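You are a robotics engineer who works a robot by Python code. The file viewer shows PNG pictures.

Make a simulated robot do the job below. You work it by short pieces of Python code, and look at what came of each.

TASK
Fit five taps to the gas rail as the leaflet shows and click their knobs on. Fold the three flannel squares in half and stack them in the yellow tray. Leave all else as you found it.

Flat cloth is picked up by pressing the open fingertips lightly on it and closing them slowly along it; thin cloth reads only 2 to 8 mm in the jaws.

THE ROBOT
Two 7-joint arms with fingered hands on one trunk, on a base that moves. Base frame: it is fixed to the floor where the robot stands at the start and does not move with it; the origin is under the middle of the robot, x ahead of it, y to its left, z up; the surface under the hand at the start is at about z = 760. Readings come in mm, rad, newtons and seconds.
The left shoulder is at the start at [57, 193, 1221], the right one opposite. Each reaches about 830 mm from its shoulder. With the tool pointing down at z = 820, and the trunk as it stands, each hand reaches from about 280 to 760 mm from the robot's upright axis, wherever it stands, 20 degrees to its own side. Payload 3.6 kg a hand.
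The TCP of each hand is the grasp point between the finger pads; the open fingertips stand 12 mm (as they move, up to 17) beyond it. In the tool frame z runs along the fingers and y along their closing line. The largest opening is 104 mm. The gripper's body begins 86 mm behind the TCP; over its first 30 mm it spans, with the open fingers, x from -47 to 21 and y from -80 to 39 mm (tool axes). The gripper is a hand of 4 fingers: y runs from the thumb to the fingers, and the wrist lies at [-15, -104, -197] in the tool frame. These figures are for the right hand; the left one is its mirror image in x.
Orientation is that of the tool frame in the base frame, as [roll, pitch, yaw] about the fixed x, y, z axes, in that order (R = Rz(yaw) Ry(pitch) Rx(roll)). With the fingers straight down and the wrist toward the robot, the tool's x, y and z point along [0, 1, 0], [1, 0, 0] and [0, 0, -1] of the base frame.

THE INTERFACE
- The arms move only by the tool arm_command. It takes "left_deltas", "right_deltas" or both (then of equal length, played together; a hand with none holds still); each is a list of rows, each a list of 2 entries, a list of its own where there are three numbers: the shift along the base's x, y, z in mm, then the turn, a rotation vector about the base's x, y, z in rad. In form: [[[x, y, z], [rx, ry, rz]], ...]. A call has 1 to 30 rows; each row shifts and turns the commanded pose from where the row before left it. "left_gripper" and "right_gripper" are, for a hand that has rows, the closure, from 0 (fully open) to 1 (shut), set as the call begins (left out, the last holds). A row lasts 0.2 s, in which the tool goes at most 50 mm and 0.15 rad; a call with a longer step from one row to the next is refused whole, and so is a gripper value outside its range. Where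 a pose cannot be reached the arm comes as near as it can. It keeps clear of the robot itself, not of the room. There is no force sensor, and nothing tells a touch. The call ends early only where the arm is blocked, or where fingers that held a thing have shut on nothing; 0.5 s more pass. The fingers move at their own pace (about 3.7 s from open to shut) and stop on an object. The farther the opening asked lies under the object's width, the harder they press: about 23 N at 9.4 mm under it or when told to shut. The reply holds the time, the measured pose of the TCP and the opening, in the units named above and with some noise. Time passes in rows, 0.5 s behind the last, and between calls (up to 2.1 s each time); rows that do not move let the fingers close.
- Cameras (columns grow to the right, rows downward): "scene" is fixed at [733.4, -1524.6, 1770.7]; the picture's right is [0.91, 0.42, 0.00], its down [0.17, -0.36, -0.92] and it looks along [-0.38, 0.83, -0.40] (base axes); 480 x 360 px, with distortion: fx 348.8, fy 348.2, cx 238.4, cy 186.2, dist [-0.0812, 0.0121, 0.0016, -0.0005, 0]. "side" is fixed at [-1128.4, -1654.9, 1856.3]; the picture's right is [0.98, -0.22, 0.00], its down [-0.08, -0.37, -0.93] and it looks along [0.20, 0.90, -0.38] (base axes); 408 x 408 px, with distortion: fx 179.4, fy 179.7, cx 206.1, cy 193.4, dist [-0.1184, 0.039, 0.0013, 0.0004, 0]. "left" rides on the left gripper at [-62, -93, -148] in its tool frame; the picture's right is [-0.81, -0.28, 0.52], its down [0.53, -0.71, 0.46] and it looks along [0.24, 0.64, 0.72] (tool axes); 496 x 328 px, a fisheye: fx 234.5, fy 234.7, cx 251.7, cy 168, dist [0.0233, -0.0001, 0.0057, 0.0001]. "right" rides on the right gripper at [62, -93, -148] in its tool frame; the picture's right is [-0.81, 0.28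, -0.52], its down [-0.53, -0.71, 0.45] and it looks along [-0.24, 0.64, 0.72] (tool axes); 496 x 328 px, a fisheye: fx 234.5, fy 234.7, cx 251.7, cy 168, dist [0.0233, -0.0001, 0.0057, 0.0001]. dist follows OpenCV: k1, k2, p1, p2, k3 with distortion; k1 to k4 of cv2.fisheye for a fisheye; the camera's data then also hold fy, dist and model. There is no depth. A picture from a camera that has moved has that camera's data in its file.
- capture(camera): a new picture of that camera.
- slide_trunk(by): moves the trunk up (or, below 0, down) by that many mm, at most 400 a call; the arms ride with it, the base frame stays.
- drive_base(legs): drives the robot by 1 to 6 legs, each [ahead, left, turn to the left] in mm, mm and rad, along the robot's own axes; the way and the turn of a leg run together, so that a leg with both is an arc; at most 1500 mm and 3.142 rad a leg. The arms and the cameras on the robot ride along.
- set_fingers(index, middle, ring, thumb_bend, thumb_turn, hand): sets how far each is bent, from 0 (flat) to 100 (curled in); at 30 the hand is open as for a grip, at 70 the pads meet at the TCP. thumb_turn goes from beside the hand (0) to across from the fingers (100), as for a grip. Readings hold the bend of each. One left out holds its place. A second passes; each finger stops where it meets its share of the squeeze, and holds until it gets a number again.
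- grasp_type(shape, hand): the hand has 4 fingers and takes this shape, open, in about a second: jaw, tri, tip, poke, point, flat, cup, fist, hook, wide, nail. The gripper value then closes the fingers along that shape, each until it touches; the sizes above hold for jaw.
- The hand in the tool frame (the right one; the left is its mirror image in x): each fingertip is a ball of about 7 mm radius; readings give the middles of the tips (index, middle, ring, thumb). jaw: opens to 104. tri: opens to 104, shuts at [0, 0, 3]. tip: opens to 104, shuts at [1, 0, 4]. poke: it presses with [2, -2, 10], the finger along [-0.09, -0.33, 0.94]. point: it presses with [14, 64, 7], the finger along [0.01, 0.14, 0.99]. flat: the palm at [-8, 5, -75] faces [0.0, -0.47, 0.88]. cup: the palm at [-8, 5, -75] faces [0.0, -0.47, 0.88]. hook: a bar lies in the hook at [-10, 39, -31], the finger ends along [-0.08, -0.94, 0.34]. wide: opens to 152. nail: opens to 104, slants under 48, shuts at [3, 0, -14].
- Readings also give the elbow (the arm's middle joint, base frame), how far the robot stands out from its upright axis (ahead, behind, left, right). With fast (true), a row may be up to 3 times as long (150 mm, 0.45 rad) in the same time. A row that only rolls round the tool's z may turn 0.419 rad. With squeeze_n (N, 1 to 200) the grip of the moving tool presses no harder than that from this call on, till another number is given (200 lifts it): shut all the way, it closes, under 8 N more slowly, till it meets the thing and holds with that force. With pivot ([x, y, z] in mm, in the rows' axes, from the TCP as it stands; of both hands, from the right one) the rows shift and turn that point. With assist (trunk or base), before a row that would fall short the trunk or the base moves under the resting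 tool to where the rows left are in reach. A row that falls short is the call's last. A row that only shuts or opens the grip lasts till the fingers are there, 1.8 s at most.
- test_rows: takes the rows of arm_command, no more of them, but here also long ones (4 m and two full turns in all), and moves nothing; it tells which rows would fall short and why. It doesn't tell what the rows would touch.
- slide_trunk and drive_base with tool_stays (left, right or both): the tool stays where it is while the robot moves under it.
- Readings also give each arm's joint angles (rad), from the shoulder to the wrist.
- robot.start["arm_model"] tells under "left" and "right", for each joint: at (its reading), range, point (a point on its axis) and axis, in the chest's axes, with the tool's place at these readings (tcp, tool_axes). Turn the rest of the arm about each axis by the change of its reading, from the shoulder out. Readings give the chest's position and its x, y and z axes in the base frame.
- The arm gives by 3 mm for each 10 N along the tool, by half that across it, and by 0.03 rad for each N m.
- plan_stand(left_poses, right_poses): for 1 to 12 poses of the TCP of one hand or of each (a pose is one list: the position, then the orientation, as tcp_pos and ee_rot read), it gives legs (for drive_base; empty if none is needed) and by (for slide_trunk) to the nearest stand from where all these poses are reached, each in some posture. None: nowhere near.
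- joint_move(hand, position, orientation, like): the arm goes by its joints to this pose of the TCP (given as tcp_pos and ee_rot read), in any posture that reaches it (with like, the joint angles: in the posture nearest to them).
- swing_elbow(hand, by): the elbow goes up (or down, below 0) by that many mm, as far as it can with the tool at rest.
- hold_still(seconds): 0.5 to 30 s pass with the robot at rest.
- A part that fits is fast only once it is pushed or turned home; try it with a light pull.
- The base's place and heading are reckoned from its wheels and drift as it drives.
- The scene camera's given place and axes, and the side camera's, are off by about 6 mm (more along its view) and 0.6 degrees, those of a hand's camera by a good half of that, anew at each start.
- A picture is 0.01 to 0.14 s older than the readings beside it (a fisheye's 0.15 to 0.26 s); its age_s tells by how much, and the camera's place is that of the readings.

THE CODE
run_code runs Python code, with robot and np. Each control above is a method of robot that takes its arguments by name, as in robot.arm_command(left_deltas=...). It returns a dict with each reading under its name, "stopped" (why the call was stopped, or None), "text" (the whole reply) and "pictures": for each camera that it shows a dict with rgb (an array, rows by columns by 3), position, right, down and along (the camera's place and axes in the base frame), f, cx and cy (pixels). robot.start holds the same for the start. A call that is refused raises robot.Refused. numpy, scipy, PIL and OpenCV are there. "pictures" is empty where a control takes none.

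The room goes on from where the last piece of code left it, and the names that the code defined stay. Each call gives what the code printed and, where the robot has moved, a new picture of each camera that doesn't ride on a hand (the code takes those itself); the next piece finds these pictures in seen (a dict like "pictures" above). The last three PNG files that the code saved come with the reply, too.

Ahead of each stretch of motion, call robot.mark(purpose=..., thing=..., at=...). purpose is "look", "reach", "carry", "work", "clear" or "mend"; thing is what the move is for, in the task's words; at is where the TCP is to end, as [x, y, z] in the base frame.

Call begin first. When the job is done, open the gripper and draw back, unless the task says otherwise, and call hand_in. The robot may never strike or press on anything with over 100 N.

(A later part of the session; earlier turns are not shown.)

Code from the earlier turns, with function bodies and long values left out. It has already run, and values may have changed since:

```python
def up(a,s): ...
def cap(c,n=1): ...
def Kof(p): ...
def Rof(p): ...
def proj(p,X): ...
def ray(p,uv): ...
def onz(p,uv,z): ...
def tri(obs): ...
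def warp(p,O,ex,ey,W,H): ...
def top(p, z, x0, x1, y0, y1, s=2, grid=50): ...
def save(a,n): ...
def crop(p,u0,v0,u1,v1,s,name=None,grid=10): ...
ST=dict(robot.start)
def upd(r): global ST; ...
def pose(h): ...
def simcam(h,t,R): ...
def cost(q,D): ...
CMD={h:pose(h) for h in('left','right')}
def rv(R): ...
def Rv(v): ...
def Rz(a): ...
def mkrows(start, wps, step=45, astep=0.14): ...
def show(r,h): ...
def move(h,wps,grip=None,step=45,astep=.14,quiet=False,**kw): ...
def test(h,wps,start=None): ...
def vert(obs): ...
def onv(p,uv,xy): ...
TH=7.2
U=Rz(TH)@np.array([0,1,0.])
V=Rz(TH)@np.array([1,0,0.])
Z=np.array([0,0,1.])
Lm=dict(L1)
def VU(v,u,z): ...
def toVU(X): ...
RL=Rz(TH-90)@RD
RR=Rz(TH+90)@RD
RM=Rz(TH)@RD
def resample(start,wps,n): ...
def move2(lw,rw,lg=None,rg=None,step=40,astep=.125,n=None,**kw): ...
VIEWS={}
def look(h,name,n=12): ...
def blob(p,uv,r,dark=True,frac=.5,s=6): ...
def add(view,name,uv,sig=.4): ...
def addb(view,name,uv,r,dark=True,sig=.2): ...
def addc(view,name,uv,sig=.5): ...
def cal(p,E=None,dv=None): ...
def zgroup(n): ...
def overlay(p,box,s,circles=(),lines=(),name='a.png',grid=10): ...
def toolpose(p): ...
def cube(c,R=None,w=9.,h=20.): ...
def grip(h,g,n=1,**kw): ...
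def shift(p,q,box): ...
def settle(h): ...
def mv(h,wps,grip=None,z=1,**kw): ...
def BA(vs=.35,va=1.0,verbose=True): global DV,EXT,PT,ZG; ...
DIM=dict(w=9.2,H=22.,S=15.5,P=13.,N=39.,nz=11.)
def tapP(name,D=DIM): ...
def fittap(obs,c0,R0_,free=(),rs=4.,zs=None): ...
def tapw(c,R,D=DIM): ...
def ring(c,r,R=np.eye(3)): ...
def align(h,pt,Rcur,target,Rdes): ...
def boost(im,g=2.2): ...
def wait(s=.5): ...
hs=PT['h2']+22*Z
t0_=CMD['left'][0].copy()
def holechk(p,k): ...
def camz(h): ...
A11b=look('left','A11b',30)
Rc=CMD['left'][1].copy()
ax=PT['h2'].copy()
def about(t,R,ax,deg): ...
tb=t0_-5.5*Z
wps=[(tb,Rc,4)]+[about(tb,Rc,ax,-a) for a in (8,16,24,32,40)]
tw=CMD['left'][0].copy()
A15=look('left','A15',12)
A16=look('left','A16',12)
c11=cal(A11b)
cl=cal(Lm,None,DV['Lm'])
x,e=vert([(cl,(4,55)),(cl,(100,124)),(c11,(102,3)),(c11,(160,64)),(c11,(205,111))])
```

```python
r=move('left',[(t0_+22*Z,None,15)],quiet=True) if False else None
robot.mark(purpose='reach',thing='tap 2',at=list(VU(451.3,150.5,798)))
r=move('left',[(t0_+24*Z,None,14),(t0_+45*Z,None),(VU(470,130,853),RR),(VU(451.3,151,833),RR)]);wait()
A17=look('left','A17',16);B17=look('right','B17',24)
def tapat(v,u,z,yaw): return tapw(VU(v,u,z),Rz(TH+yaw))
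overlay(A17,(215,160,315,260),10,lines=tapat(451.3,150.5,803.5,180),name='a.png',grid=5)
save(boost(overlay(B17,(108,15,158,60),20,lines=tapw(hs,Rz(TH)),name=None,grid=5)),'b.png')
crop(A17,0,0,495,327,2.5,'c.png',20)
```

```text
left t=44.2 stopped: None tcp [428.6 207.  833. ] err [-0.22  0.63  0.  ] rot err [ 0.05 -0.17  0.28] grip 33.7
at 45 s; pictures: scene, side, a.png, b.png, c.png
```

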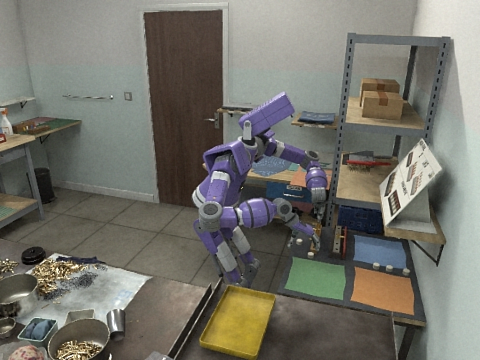

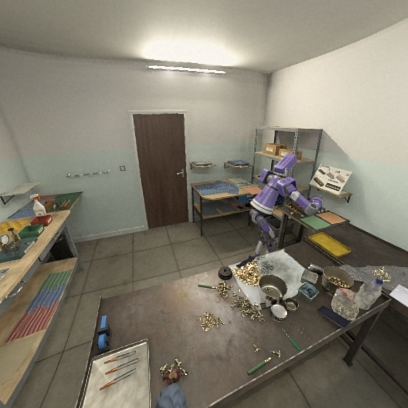

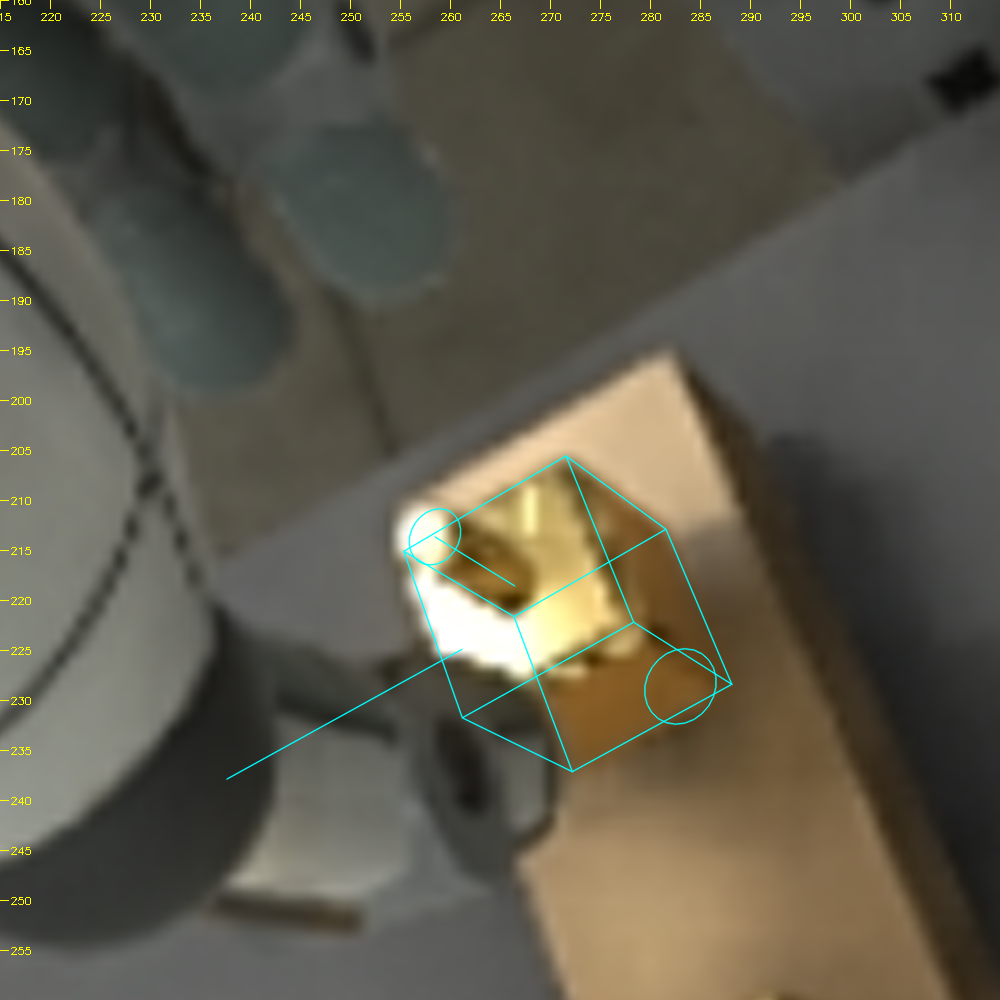

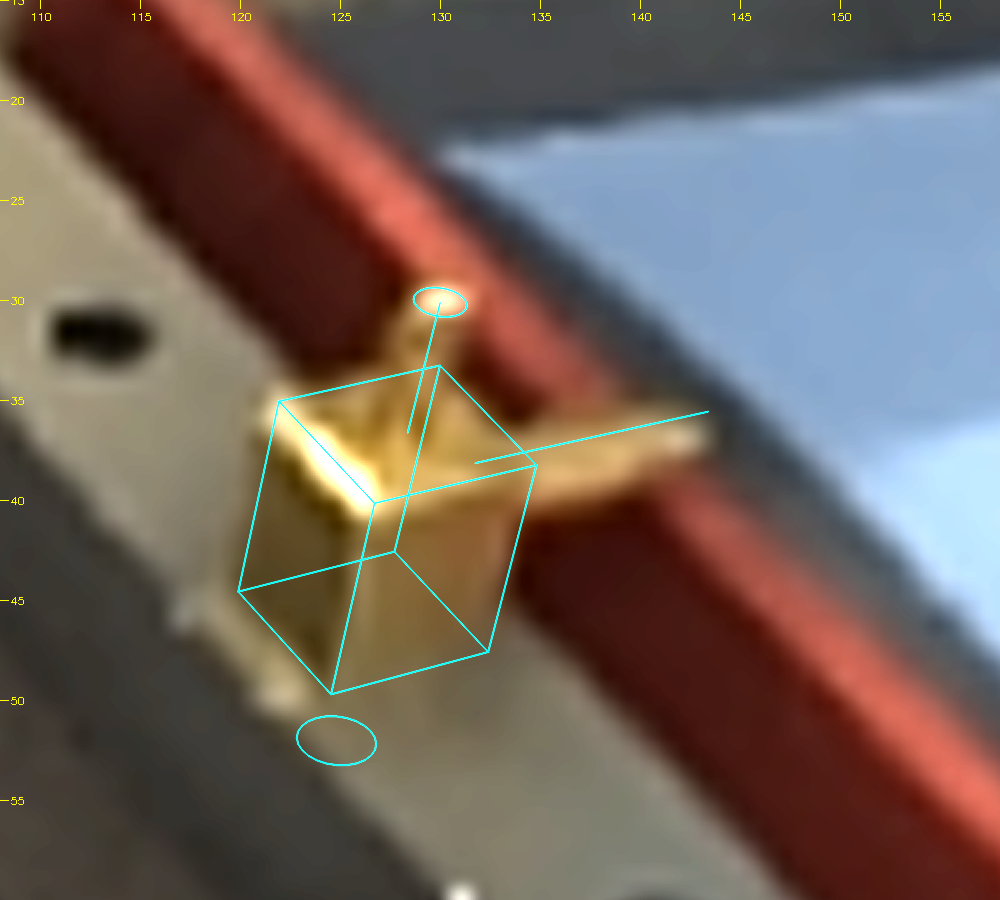

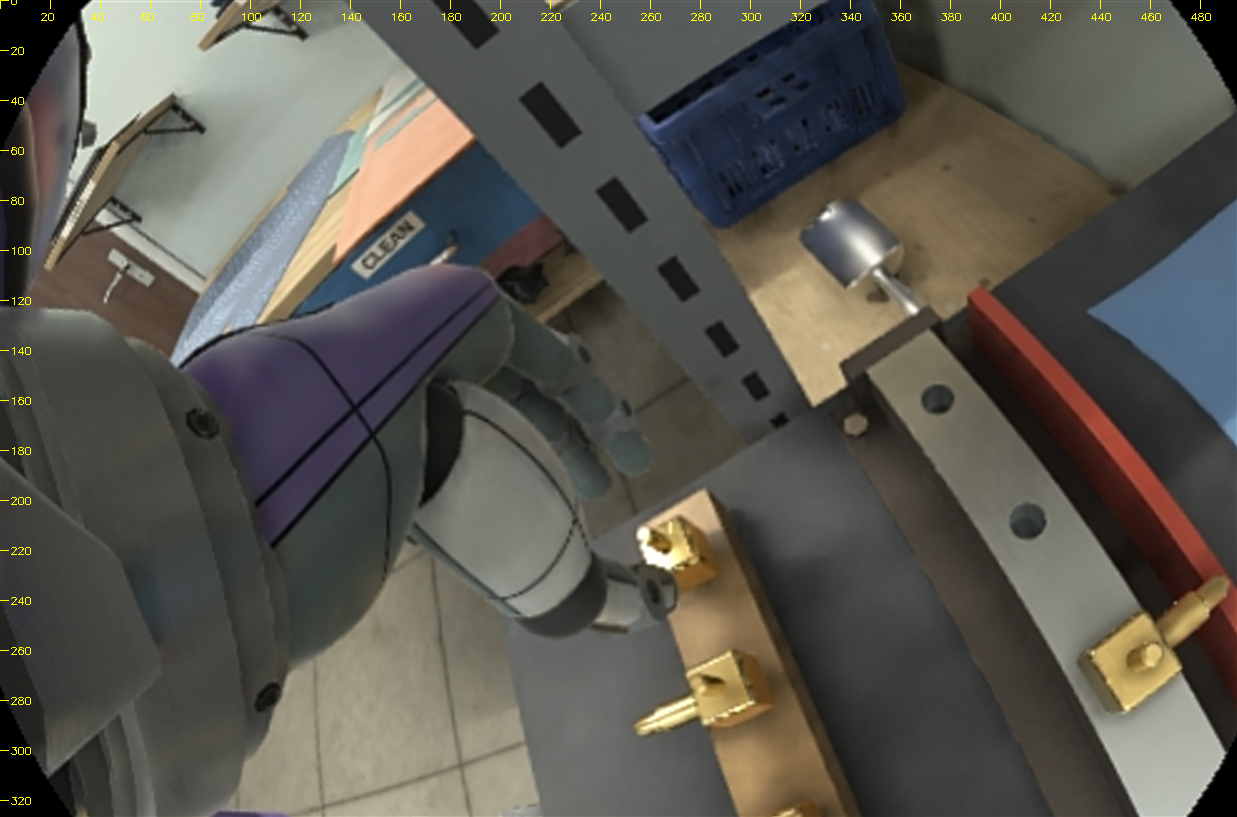

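```python
addv=lambda v,k,r:addb(v,'h%d'%k,proj(cal(VIEWS[v]),PT['h%d'%k])[0],r)
addv('A17',3,10);addv('A17',4,9.5);addv('A11b',1,10);addv('A11b',4,6.5)
r=move('left',[(VU(451,151.3,798),RR,18)]);grip('left',1.0)
A18=look('left','A18',12)
overlay(A18,(215,170,305,245),12,lines=tapat(451,150.5,803.5,180),name='a.png',grid=5)
```

```text
A17 h3 [411.01 208.43] [-0.08  2.13] 7.23
A17 h4 [375.   159.62] [0.27 1.54] 6.28
A11b h1 [274.98 277.69] [-0.   -0.33] 7.52
A11b h4 [241.32 134.96] [0.13 0.12] 3.75
left t=45.5 stopped: None tcp [429.  207.2 797.8] err [ 0.52  0.57 -0.2 ] rot err [ 0.09  0.01 -0.18] grip 33.7
left t=47.2 stopped: None tcp [428.9 207.3 798. ] err [0.42 0.67 0.  ] rot err [ 0.04 -0.11 -0.18] grip 11.8
[[-10.3, 6.7, 2.9], [9.3, 13.2, 4.4], [25.0, -6.7, -61.2], [-0.7, -14.1, 1.3]]
at 47 s; pictures: scene, side, a.png
```

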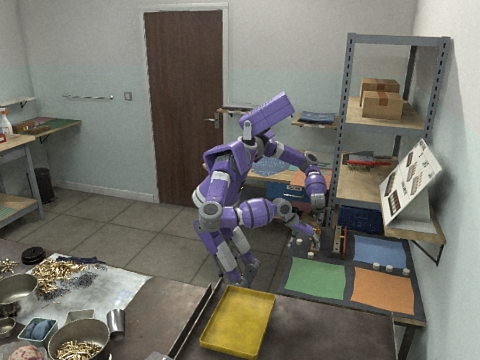

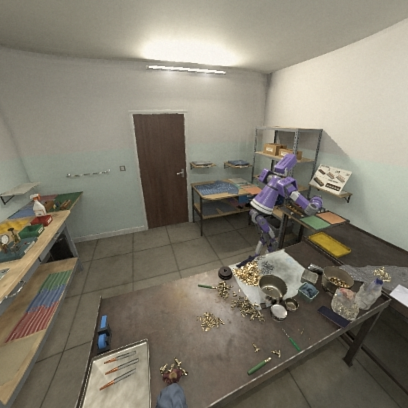

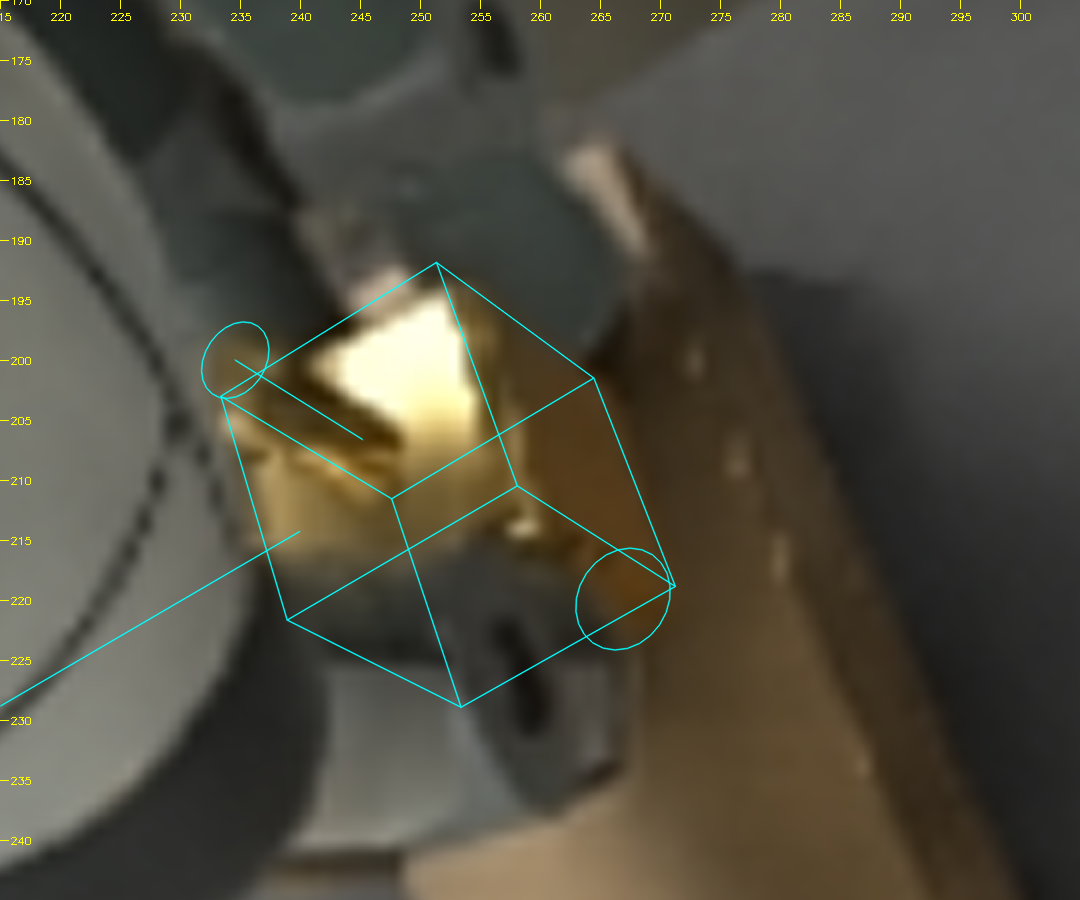

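```python
wait();print(ST['left_fingertips'],ST['left_grip_width'])
A19=look('left','A19',12);B19=look('right','B19',16)
t,R=toolpose(A19)
save(np.hstack([overlay(A19,(220,170,290,245),10,[(t+R@np.array(x),7) for x in A19['tips']],lines=tapat(451,150.5,803.5,180),name=None,grid=5),crop(A19,220,170,290,245,10,None,5)]),'a.png')
save(boost(crop(B19,25,0,85,55,16,None,5)),'b.png')
```

```text
[[-9.4, 6.8, 4.1], [9.7, 12.3, 4.0], [25.1, -4.9, -64.6], [-0.7, -14.1, 1.3]] 9.0
at 48 s; pictures: scene, side, a.png, b.png
```

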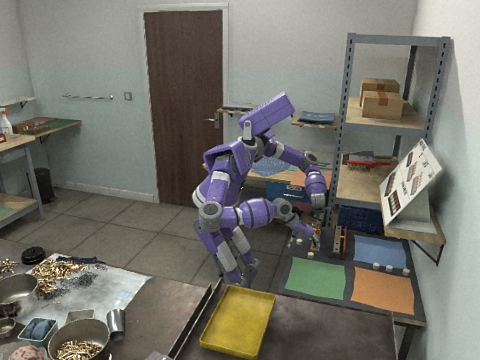

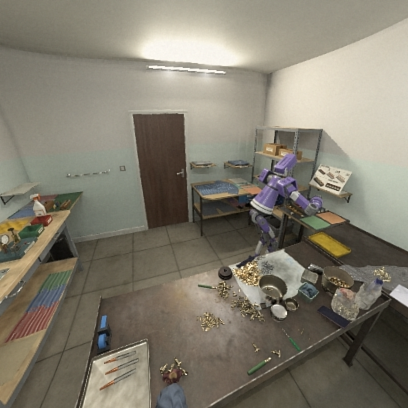

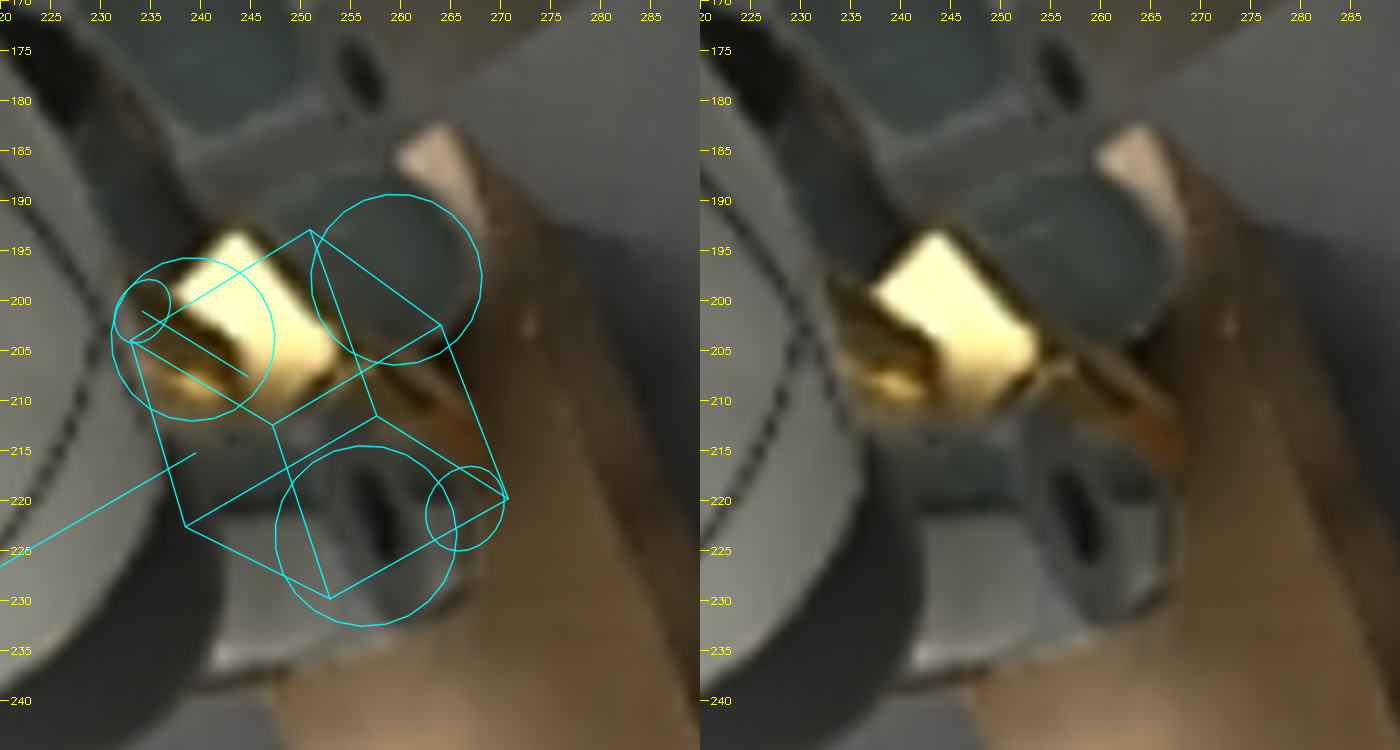

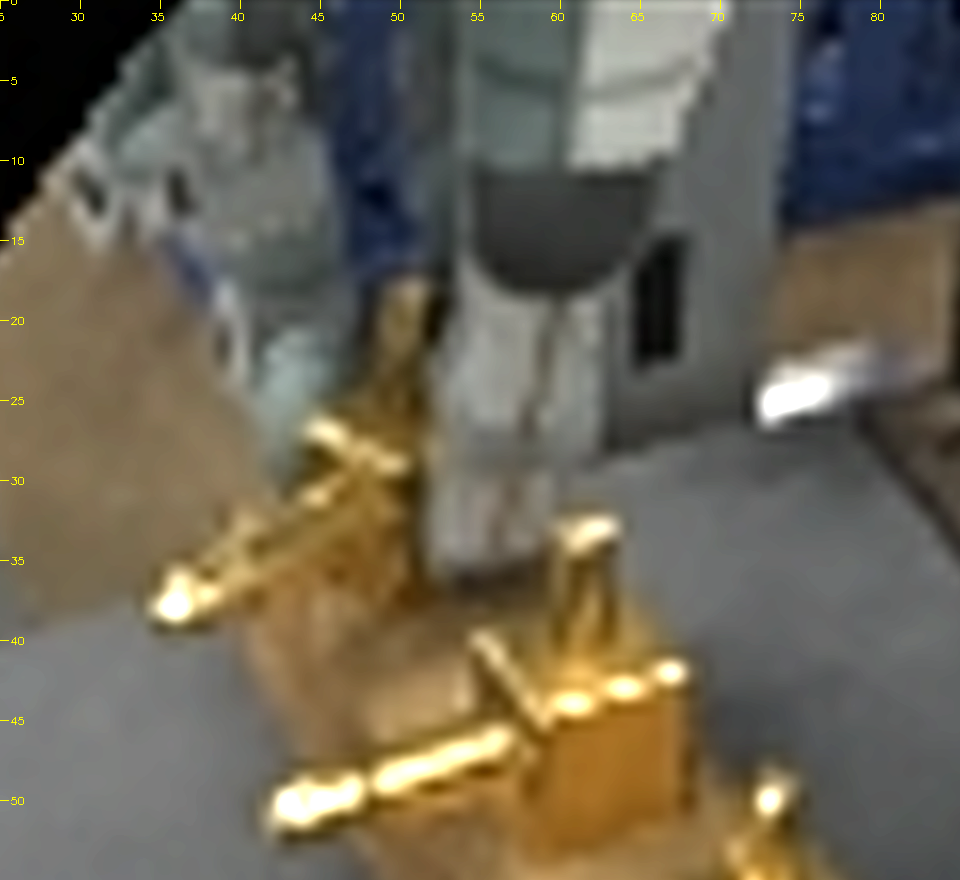

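```python
for a in (10,20,25):
    print(a,test('left',[(VU(451,151,836),Rz(a)@RR),(VU(451,151,798),None)]).split('\n')[0][:200])
print(ST['left_joint angles'])
```

```text
10 every row is in reach
20 left hand would fall short: row 1, 2 (row 1: joint 6, 7 at its end (1 is at the shoulder); short by 13.0 mm and 0.122 rad; another posture of the arm reaches the last pose; with assist the robot looks
25 left hand would fall short: row 1, 2 (row 1: joint 6, 7 at its end (1 is at the shoulder); short by 17.0 mm and 0.192 rad; another posture of the arm reaches the last pose; with assist the robot looks
[1.525, 0.592, -1.705, 1.688, 0.972, -1.876, 2.89]
at 48 s; pictures: scene, side
```

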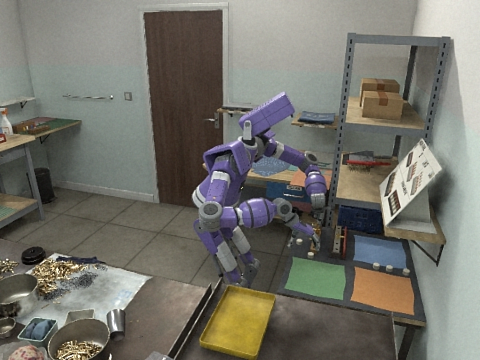

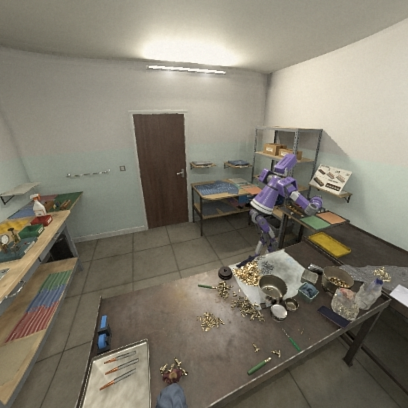

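```python
c19=cal(A19);a=onz(c19,(243.3,192.7),803.5);b=onz(c19,(254.7,206),803.5);d=toVU(a-b);yaw=np.degrees(np.arctan2(-d[0],d[1]));print(toVU(a),toVU(b),yaw)
n=Rz(TH+yaw)@np.array([-1,0,0.]);cen=(a+b)/2+9*n;print(toVU(cen))
ax=VU(451,150.5,803.5);sh=(ax-cen)*[1,1,0]*.8
robot.mark(purpose='mend',thing='tap 2',at=list(VU(451,151,798)))
t,R=CMD['left']
r=move('left',[about(t+sh,R,ax,-yaw)])
grip('left',.7)
r=move('left',[(CMD['left'][0]+26*Z,None,14),(VU(450,138,842),RR)])
r=upd(robot.grasp_type(shape='tip',hand='left'));print(ST['left_fingertips'],ST['left_grip_width'])
A20=look('left','A20',16);B20=look('right','B20',16)
overlay(A20,(215,140,315,250),9,lines=tapat(451,150.5,803.5,180),name='a.png',grid=5)
save(boost(overlay(B20,(25,0,85,55),16,lines=tapat(451,150.5,803.5,180),name=None,grid=5)),'b.png')
crop(A20,0,0,495,327,2.5,'c.png',20)
```

```text
[453.82 163.73 803.5 ] [459.28 147.09 803.5 ] 18.19033438683378
[448.  152.6 803.5]
left t=48.9 stopped: None tcp [430.9 205.5 798.2] err [0.13 0.98 0.2 ] rot err [ 0.31 -0.06 -0.1 ] grip 8.5
left t=50.3 stopped: None tcp [430.2 205.  797.8] err [-0.57  0.48 -0.2 ] rot err [ 0.2  -0.04 -0.1 ] grip 31.2
[[-8.7, 23.0, 3.7], [8.3, 22.5, 4.2], [25.2, -6.9, -55.6], [0.0, -23.7, 2.7]]
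left t=51.8 stopped: None tcp [428.8 193.6 842.4] err [-0.36  0.29  0.4 ] rot err [-0.07 -0.18 -0.12] grip 31.2
[[-1.4, 57.9, 1.1], [9.3, -4.0, -44.3], [25.2, -6.9, -55.6], [-0.6, -57.8, 1.6]] 91.8
at 56 s; pictures: scene, side, a.png, b.png, c.png
```

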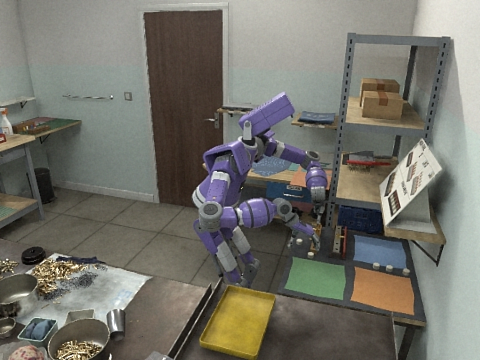

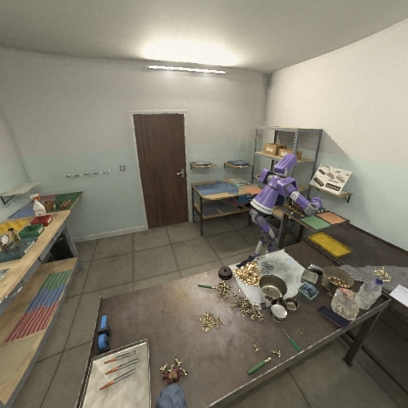

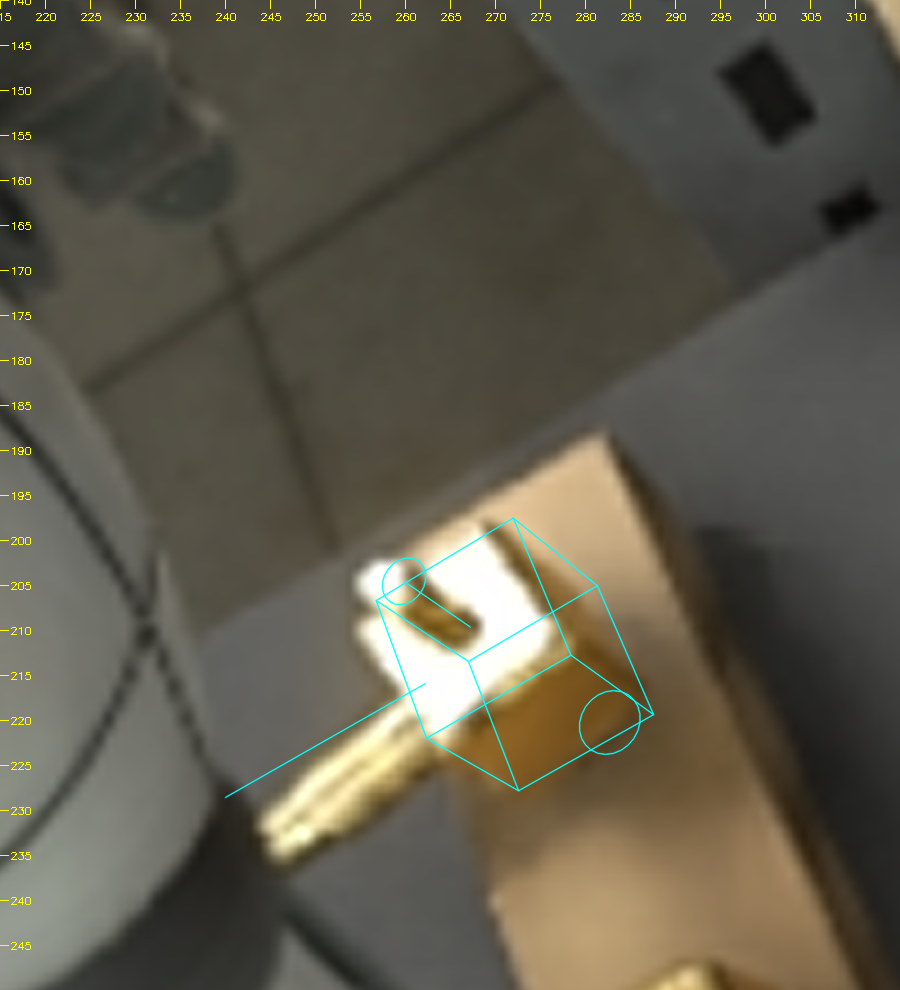

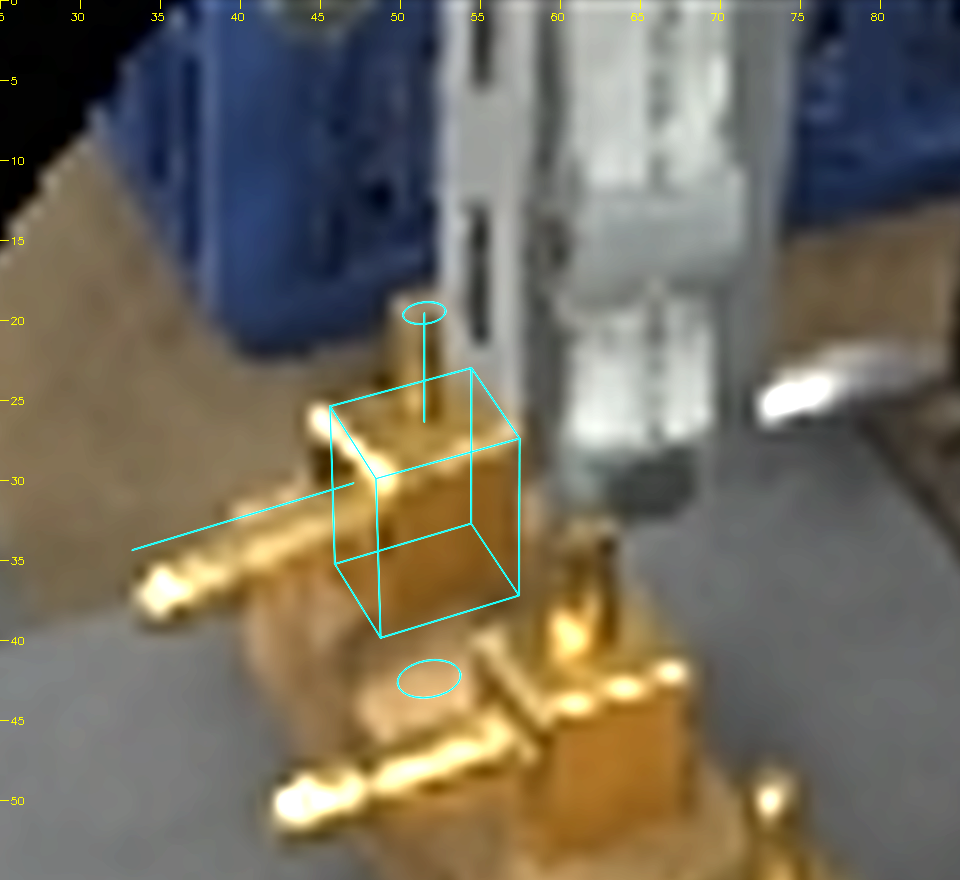

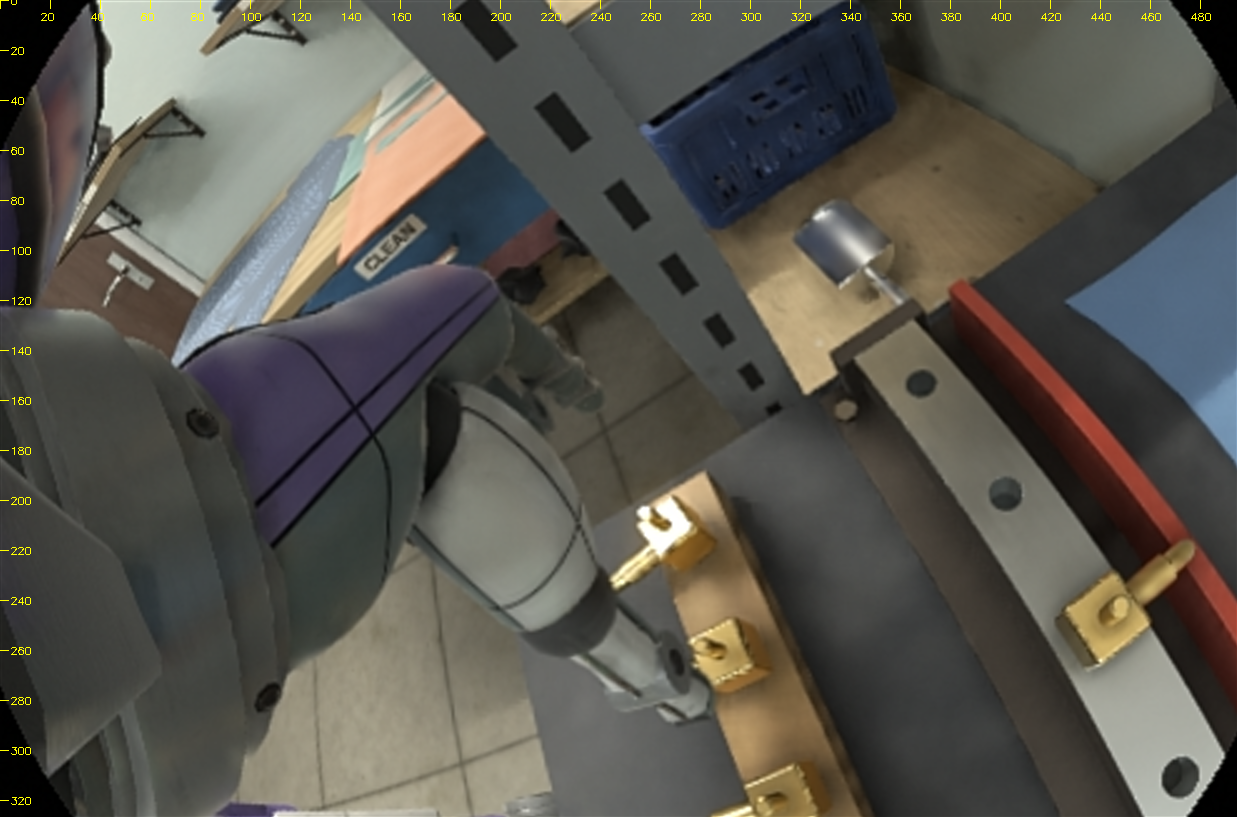

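```python
addv('A20',3,9.5);addv('A20',4,9);addv('A20',1,11)
sdv=BA(verbose=False);print(EXT,ZG,[toVU(PT['h%d'%k]) for k in range(5)],DV['A20'],DV['A17'])
cA=cal(A20,None,DV['A20']);cB=cal(B20)
DIM.update(nz=8.,N=35.5)
c,Rt,D=fittap([(cA,'st',(257.7,204.7)),(cA,'sb',(265.5,209.3)),(cA,'mm',(269,197.7)),(cA,'mp',(278,211.5)),(cA,'pm',(254.6,209)),(cA,'noz',(245.5,233.5)),(cB,'noz',(34.7,37)),(cB,'pm',(44.8,25.8)),(cB,'pp',(49.2,30)),(cB,'st',(51,19))],VU(451,150.5,803.5),Rz(TH+190),free=('nz','N'),rs=np.array([1,1,10]))
```

```text
A20 h3 [402.11 197.52] [-0.41  0.59] 6.68
A20 h4 [368.38 153.31] [-0.23  0.49] 5.77
A20 h1 [471.96 310.77] [-0.35  0.39] 7.72
{'left': array([ 1.21,  2.04, -3.42,  1.62, -2.22,  1.24]), 'right': array([ 1.02, -0.88,  8.4 , -2.48,  3.49, -0.29]), 'scene': array([0., 0., 0., 0., 0., 0.])} {'zc': np.float64(761.8568261844866), 'zh': np.float64(792.1606377569931), 'zk': np.float64(777.9738066501434), 'zs': np.float64(819.1106965528753), 'zt': np.float64(803.5117442971671)} [array([562.43, -65.23, 792.17]), array([562.1 , -11.25, 792.17]), array([561.77,  42.71, 792.16]), array([561.45,  96.67, 792.15]), array([561.15, 150.63, 792.15])] [ 0.05 -0.11 -0.06  0.15  0.05  0.31] [ 0.19  0.66  0.16 -0.8   0.34 -0.32]
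res [ 0.5  0.2  0.3  0.7 -0.2 -0.1 -0.5 -0.4  0.1 -0.1 -0.5 -0.2  0.6  0.4 -0.  -0.2 -0.2 -0.3  0.   0.2]
top [449.89 150.49 804.28] rot(vuz) [-0.21 -0.33 -0.92] {'nz': np.float64(10.6), 'N': np.float64(34.0)} peg [450.1  150.35 767.78] sd [0.29 0.42 0.64 0.85 0.85 1.  ]
at 56 s; pictures: none, as the robot has not moved
```

```python
Rg=Rz(8)@RR
robot.mark(purpose='mend',thing='tap 2',at=list(VU(449.3,151,797)))
r=move('left',[(VU(449.3,151,834),Rg,2)],grip=.68);print(ST['left_fingertips'])
if ST['left_grip_width']>42: grip('left',.68)
r=move('left',[(VU(449.3,151,797),Rg,18)]);print(ST['left_fingertips'])
grip('left',1.0);wait();print(ST['left_fingertips'],ST['left_grip_width'])
A21=look('left','A21',12);B21=look('right','B21',16)
t,R=toolpose(A21)
save(np.hstack([overlay(A21,(220,170,290,245),10,[(t+R@np.array(x),7) for x in A21['tips']],lines=tapat(449.9,150.5,803.8,189),name=None,grid=5),crop(A21,220,170,290,245,10,None,5)]),'a.png')
save(boost(overlay(B21,(25,0,85,55),16,lines=tapat(449.9,150.5,803.8,189),name=None,grid=5)),'b.png')
```

```text
left t=58.0 stopped: None tcp [427.  207.2 833.6] err [ 0.17  1.08 -0.4 ] rot err [-0.04 -0.19  0.02] grip 31.5
[[-0.7, 22.5, 3.3], [8.2, -4.0, -47.4], [25.2, -6.9, -55.6], [-0.1, -25.6, 4.0]]
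left t=58.9 stopped: None tcp [427.  207.1 797.3] err [0.17 0.98 0.3 ] rot err [ 0.07 -0.16 -0.1 ] grip 31.5
[[-0.7, 22.5, 3.3], [8.2, -4.0, -47.4], [25.2, -6.9, -55.6], [-0.1, -25.6, 4.0]]
left t=60.4 stopped: None tcp [426.7 207.1 796.7] err [-0.13  0.98 -0.3 ] rot err [ 0.07 -0.16 -0.1 ] grip 11.1
[[-1.2, 12.3, 3.8], [9.1, -3.2, -51.6], [25.4, -7.1, -61.3], [0.0, -15.6, 2.6]]
[[-1.2, 12.3, 3.8], [9.7, -3.1, -54.6], [24.7, -6.7, -63.4], [0.0, -15.6, 2.6]] 11.1
at 61 s; pictures: scene, side, a.png, b.png
```

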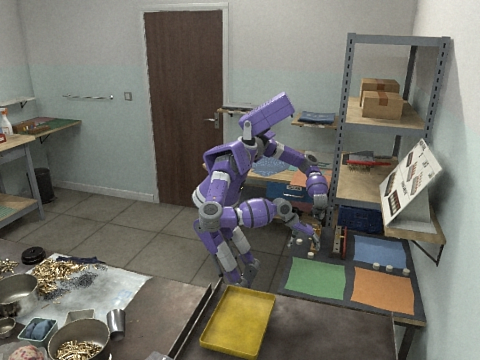

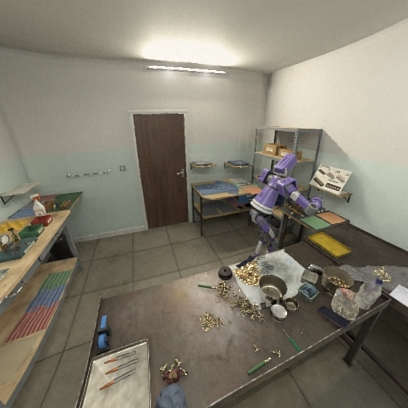

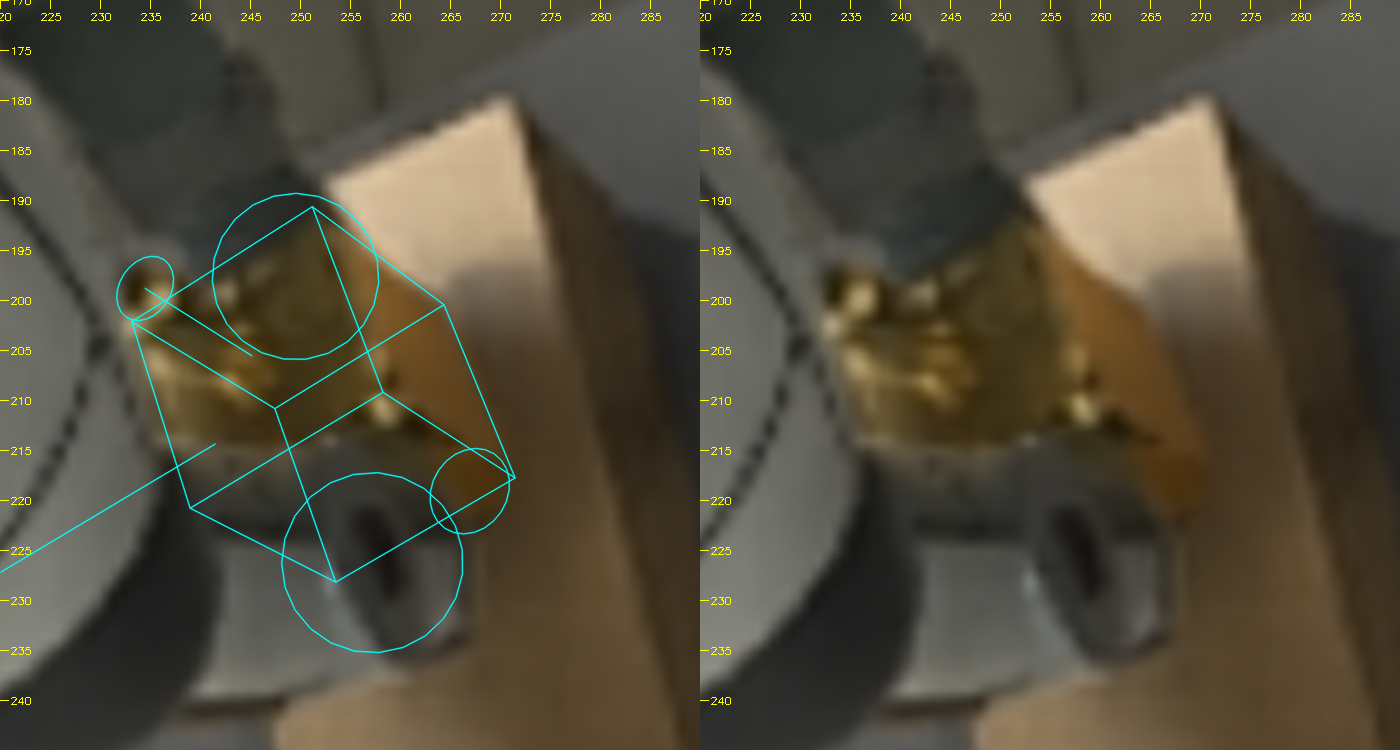

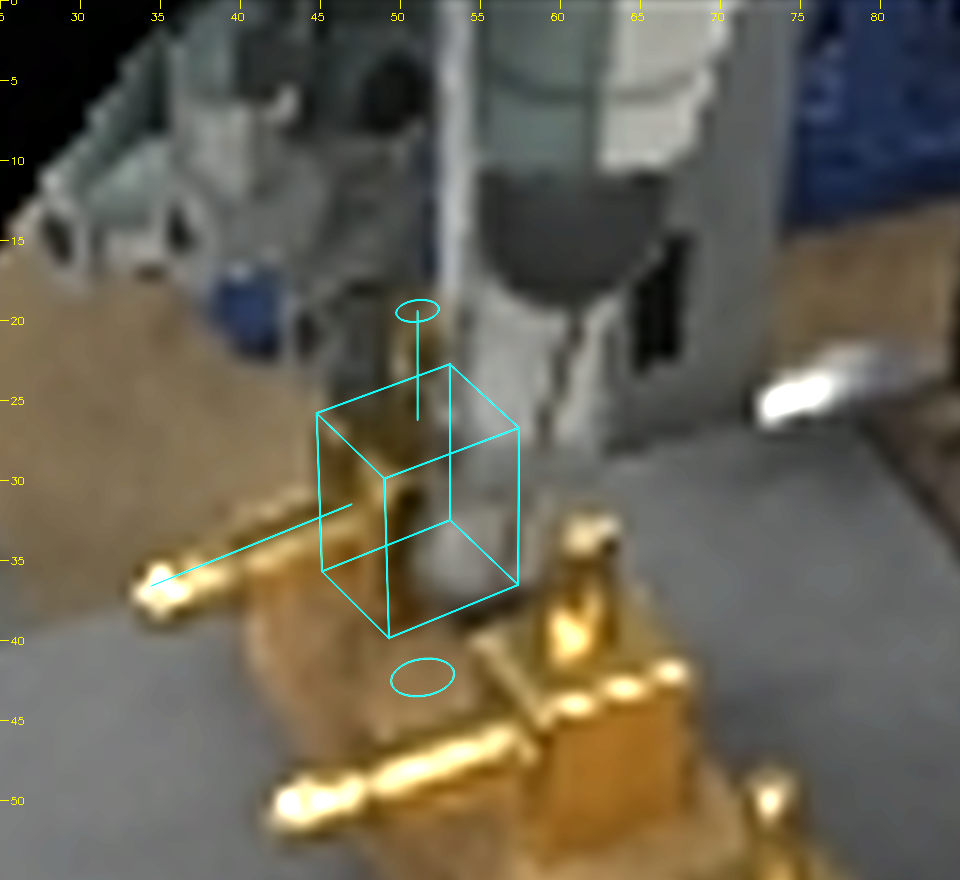

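```python
h1=PT['h1']
robot.mark(purpose='carry',thing='tap 2',at=list(h1+15*Z))
t=CMD['left'][0]
tgt=VU(*toVU(h1)[:2],829)+V*.5-U*1.0
r=move('left',[(t+24*Z,None,12),(t+56*Z,None),(VU(495,55,868),RM),(tgt+22*Z,RL),(tgt,None,25)],astep=.145);wait()
A22=look('left','A22',16);B22=look('right','B22',24);print(ST['left_fingertips'],ST['left_joint angles'])
def inhand(p,c,R):
    t,Rh=toolpose(p);return Rh.T@(c-t),Rh.T@R
def outhand(p,ih):
    t,Rh=toolpose(p);return t+Rh@ih[0],Rh@ih[1]
IH=inhand(A21,VU(449.9,150.2,803.8),Rz(TH+189));c,Rt=outhand(A22,IH);print(toVU(c),toVU(np.degrees(rv(Rt@Rz(-TH)))))
save(np.hstack([overlay(A22,(220,175,290,245),10,lines=tapw(c,Rt)+[ring(h1,5.3)],name=None,grid=5),crop(A22,220,175,290,245,10,None,5)]),'a.png')
save(boost(np.hstack([overlay(B22,(125,20,170,70),15,lines=tapw(c,Rt)+[ring(h1,5.3)],name=None,grid=5),crop(B22,125,20,170,70,15,None,5)])),'b.png')
crop(A22,0,0,495,327,2.5,'c.png',20)
```

```text
left t=65.7 stopped: stopped in row 22 (left hand): the arm was blocked; the commanded pose is now the measured one tcp [517.7  88.8 859. ] err [-42.    30.44  30.  ] rot err [ 0.04 -0.11 47.12] grip 11.1
time: 65.7
left_tcp_pos: [517.7, 88.8, 859.0]
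left_ee_rot: [-3.142, -0.002, 0.948]
left_grip_width: 11.1
left_shape: tip
left_bend: [65.0, 100.0, 100.0, 63.0, 100.0]
left_fingertips: [[-1.2, 12.3, 3.8], [8.0, -1.7, -58.2], [25.2, -4.0, -65.7], [0.0, -15.6, 2.6]]
left_joint angles: [2.026, 0.672, -2.189, 1.799, 0.801, -0.51, 1.033]
left_elbow: [317.0, 368.0, 1216.0]
right_tcp_pos: [449.0, -250.2, 930.1]
right_ee_rot: [3.14, 0.003, 2.004]
right_grip_width: 103.7
right_shape: jaw
right_bend: [30.0, 30.0, 30.0, 30.0, 97.0]
right_fingertips: [[6.6, 58.2, 2.6], [-10.6, 58.2, 4.0], [-28.4, 59.8, 0.1]
[[-1.2, 12.3, 3.8], [8.0, -1.7, -58.2], [25.2, -4.0, -65.7], [0.0, -15.6, 2.6]] [2.026, 0.672, -2.187, 1.799, 0.799, -0.511, 1.035]
[524.7   22.98 866.52] [-0.16 -0.35 48.28]
at 66 s; pictures: scene, side, a.png, b.png, c.png
```

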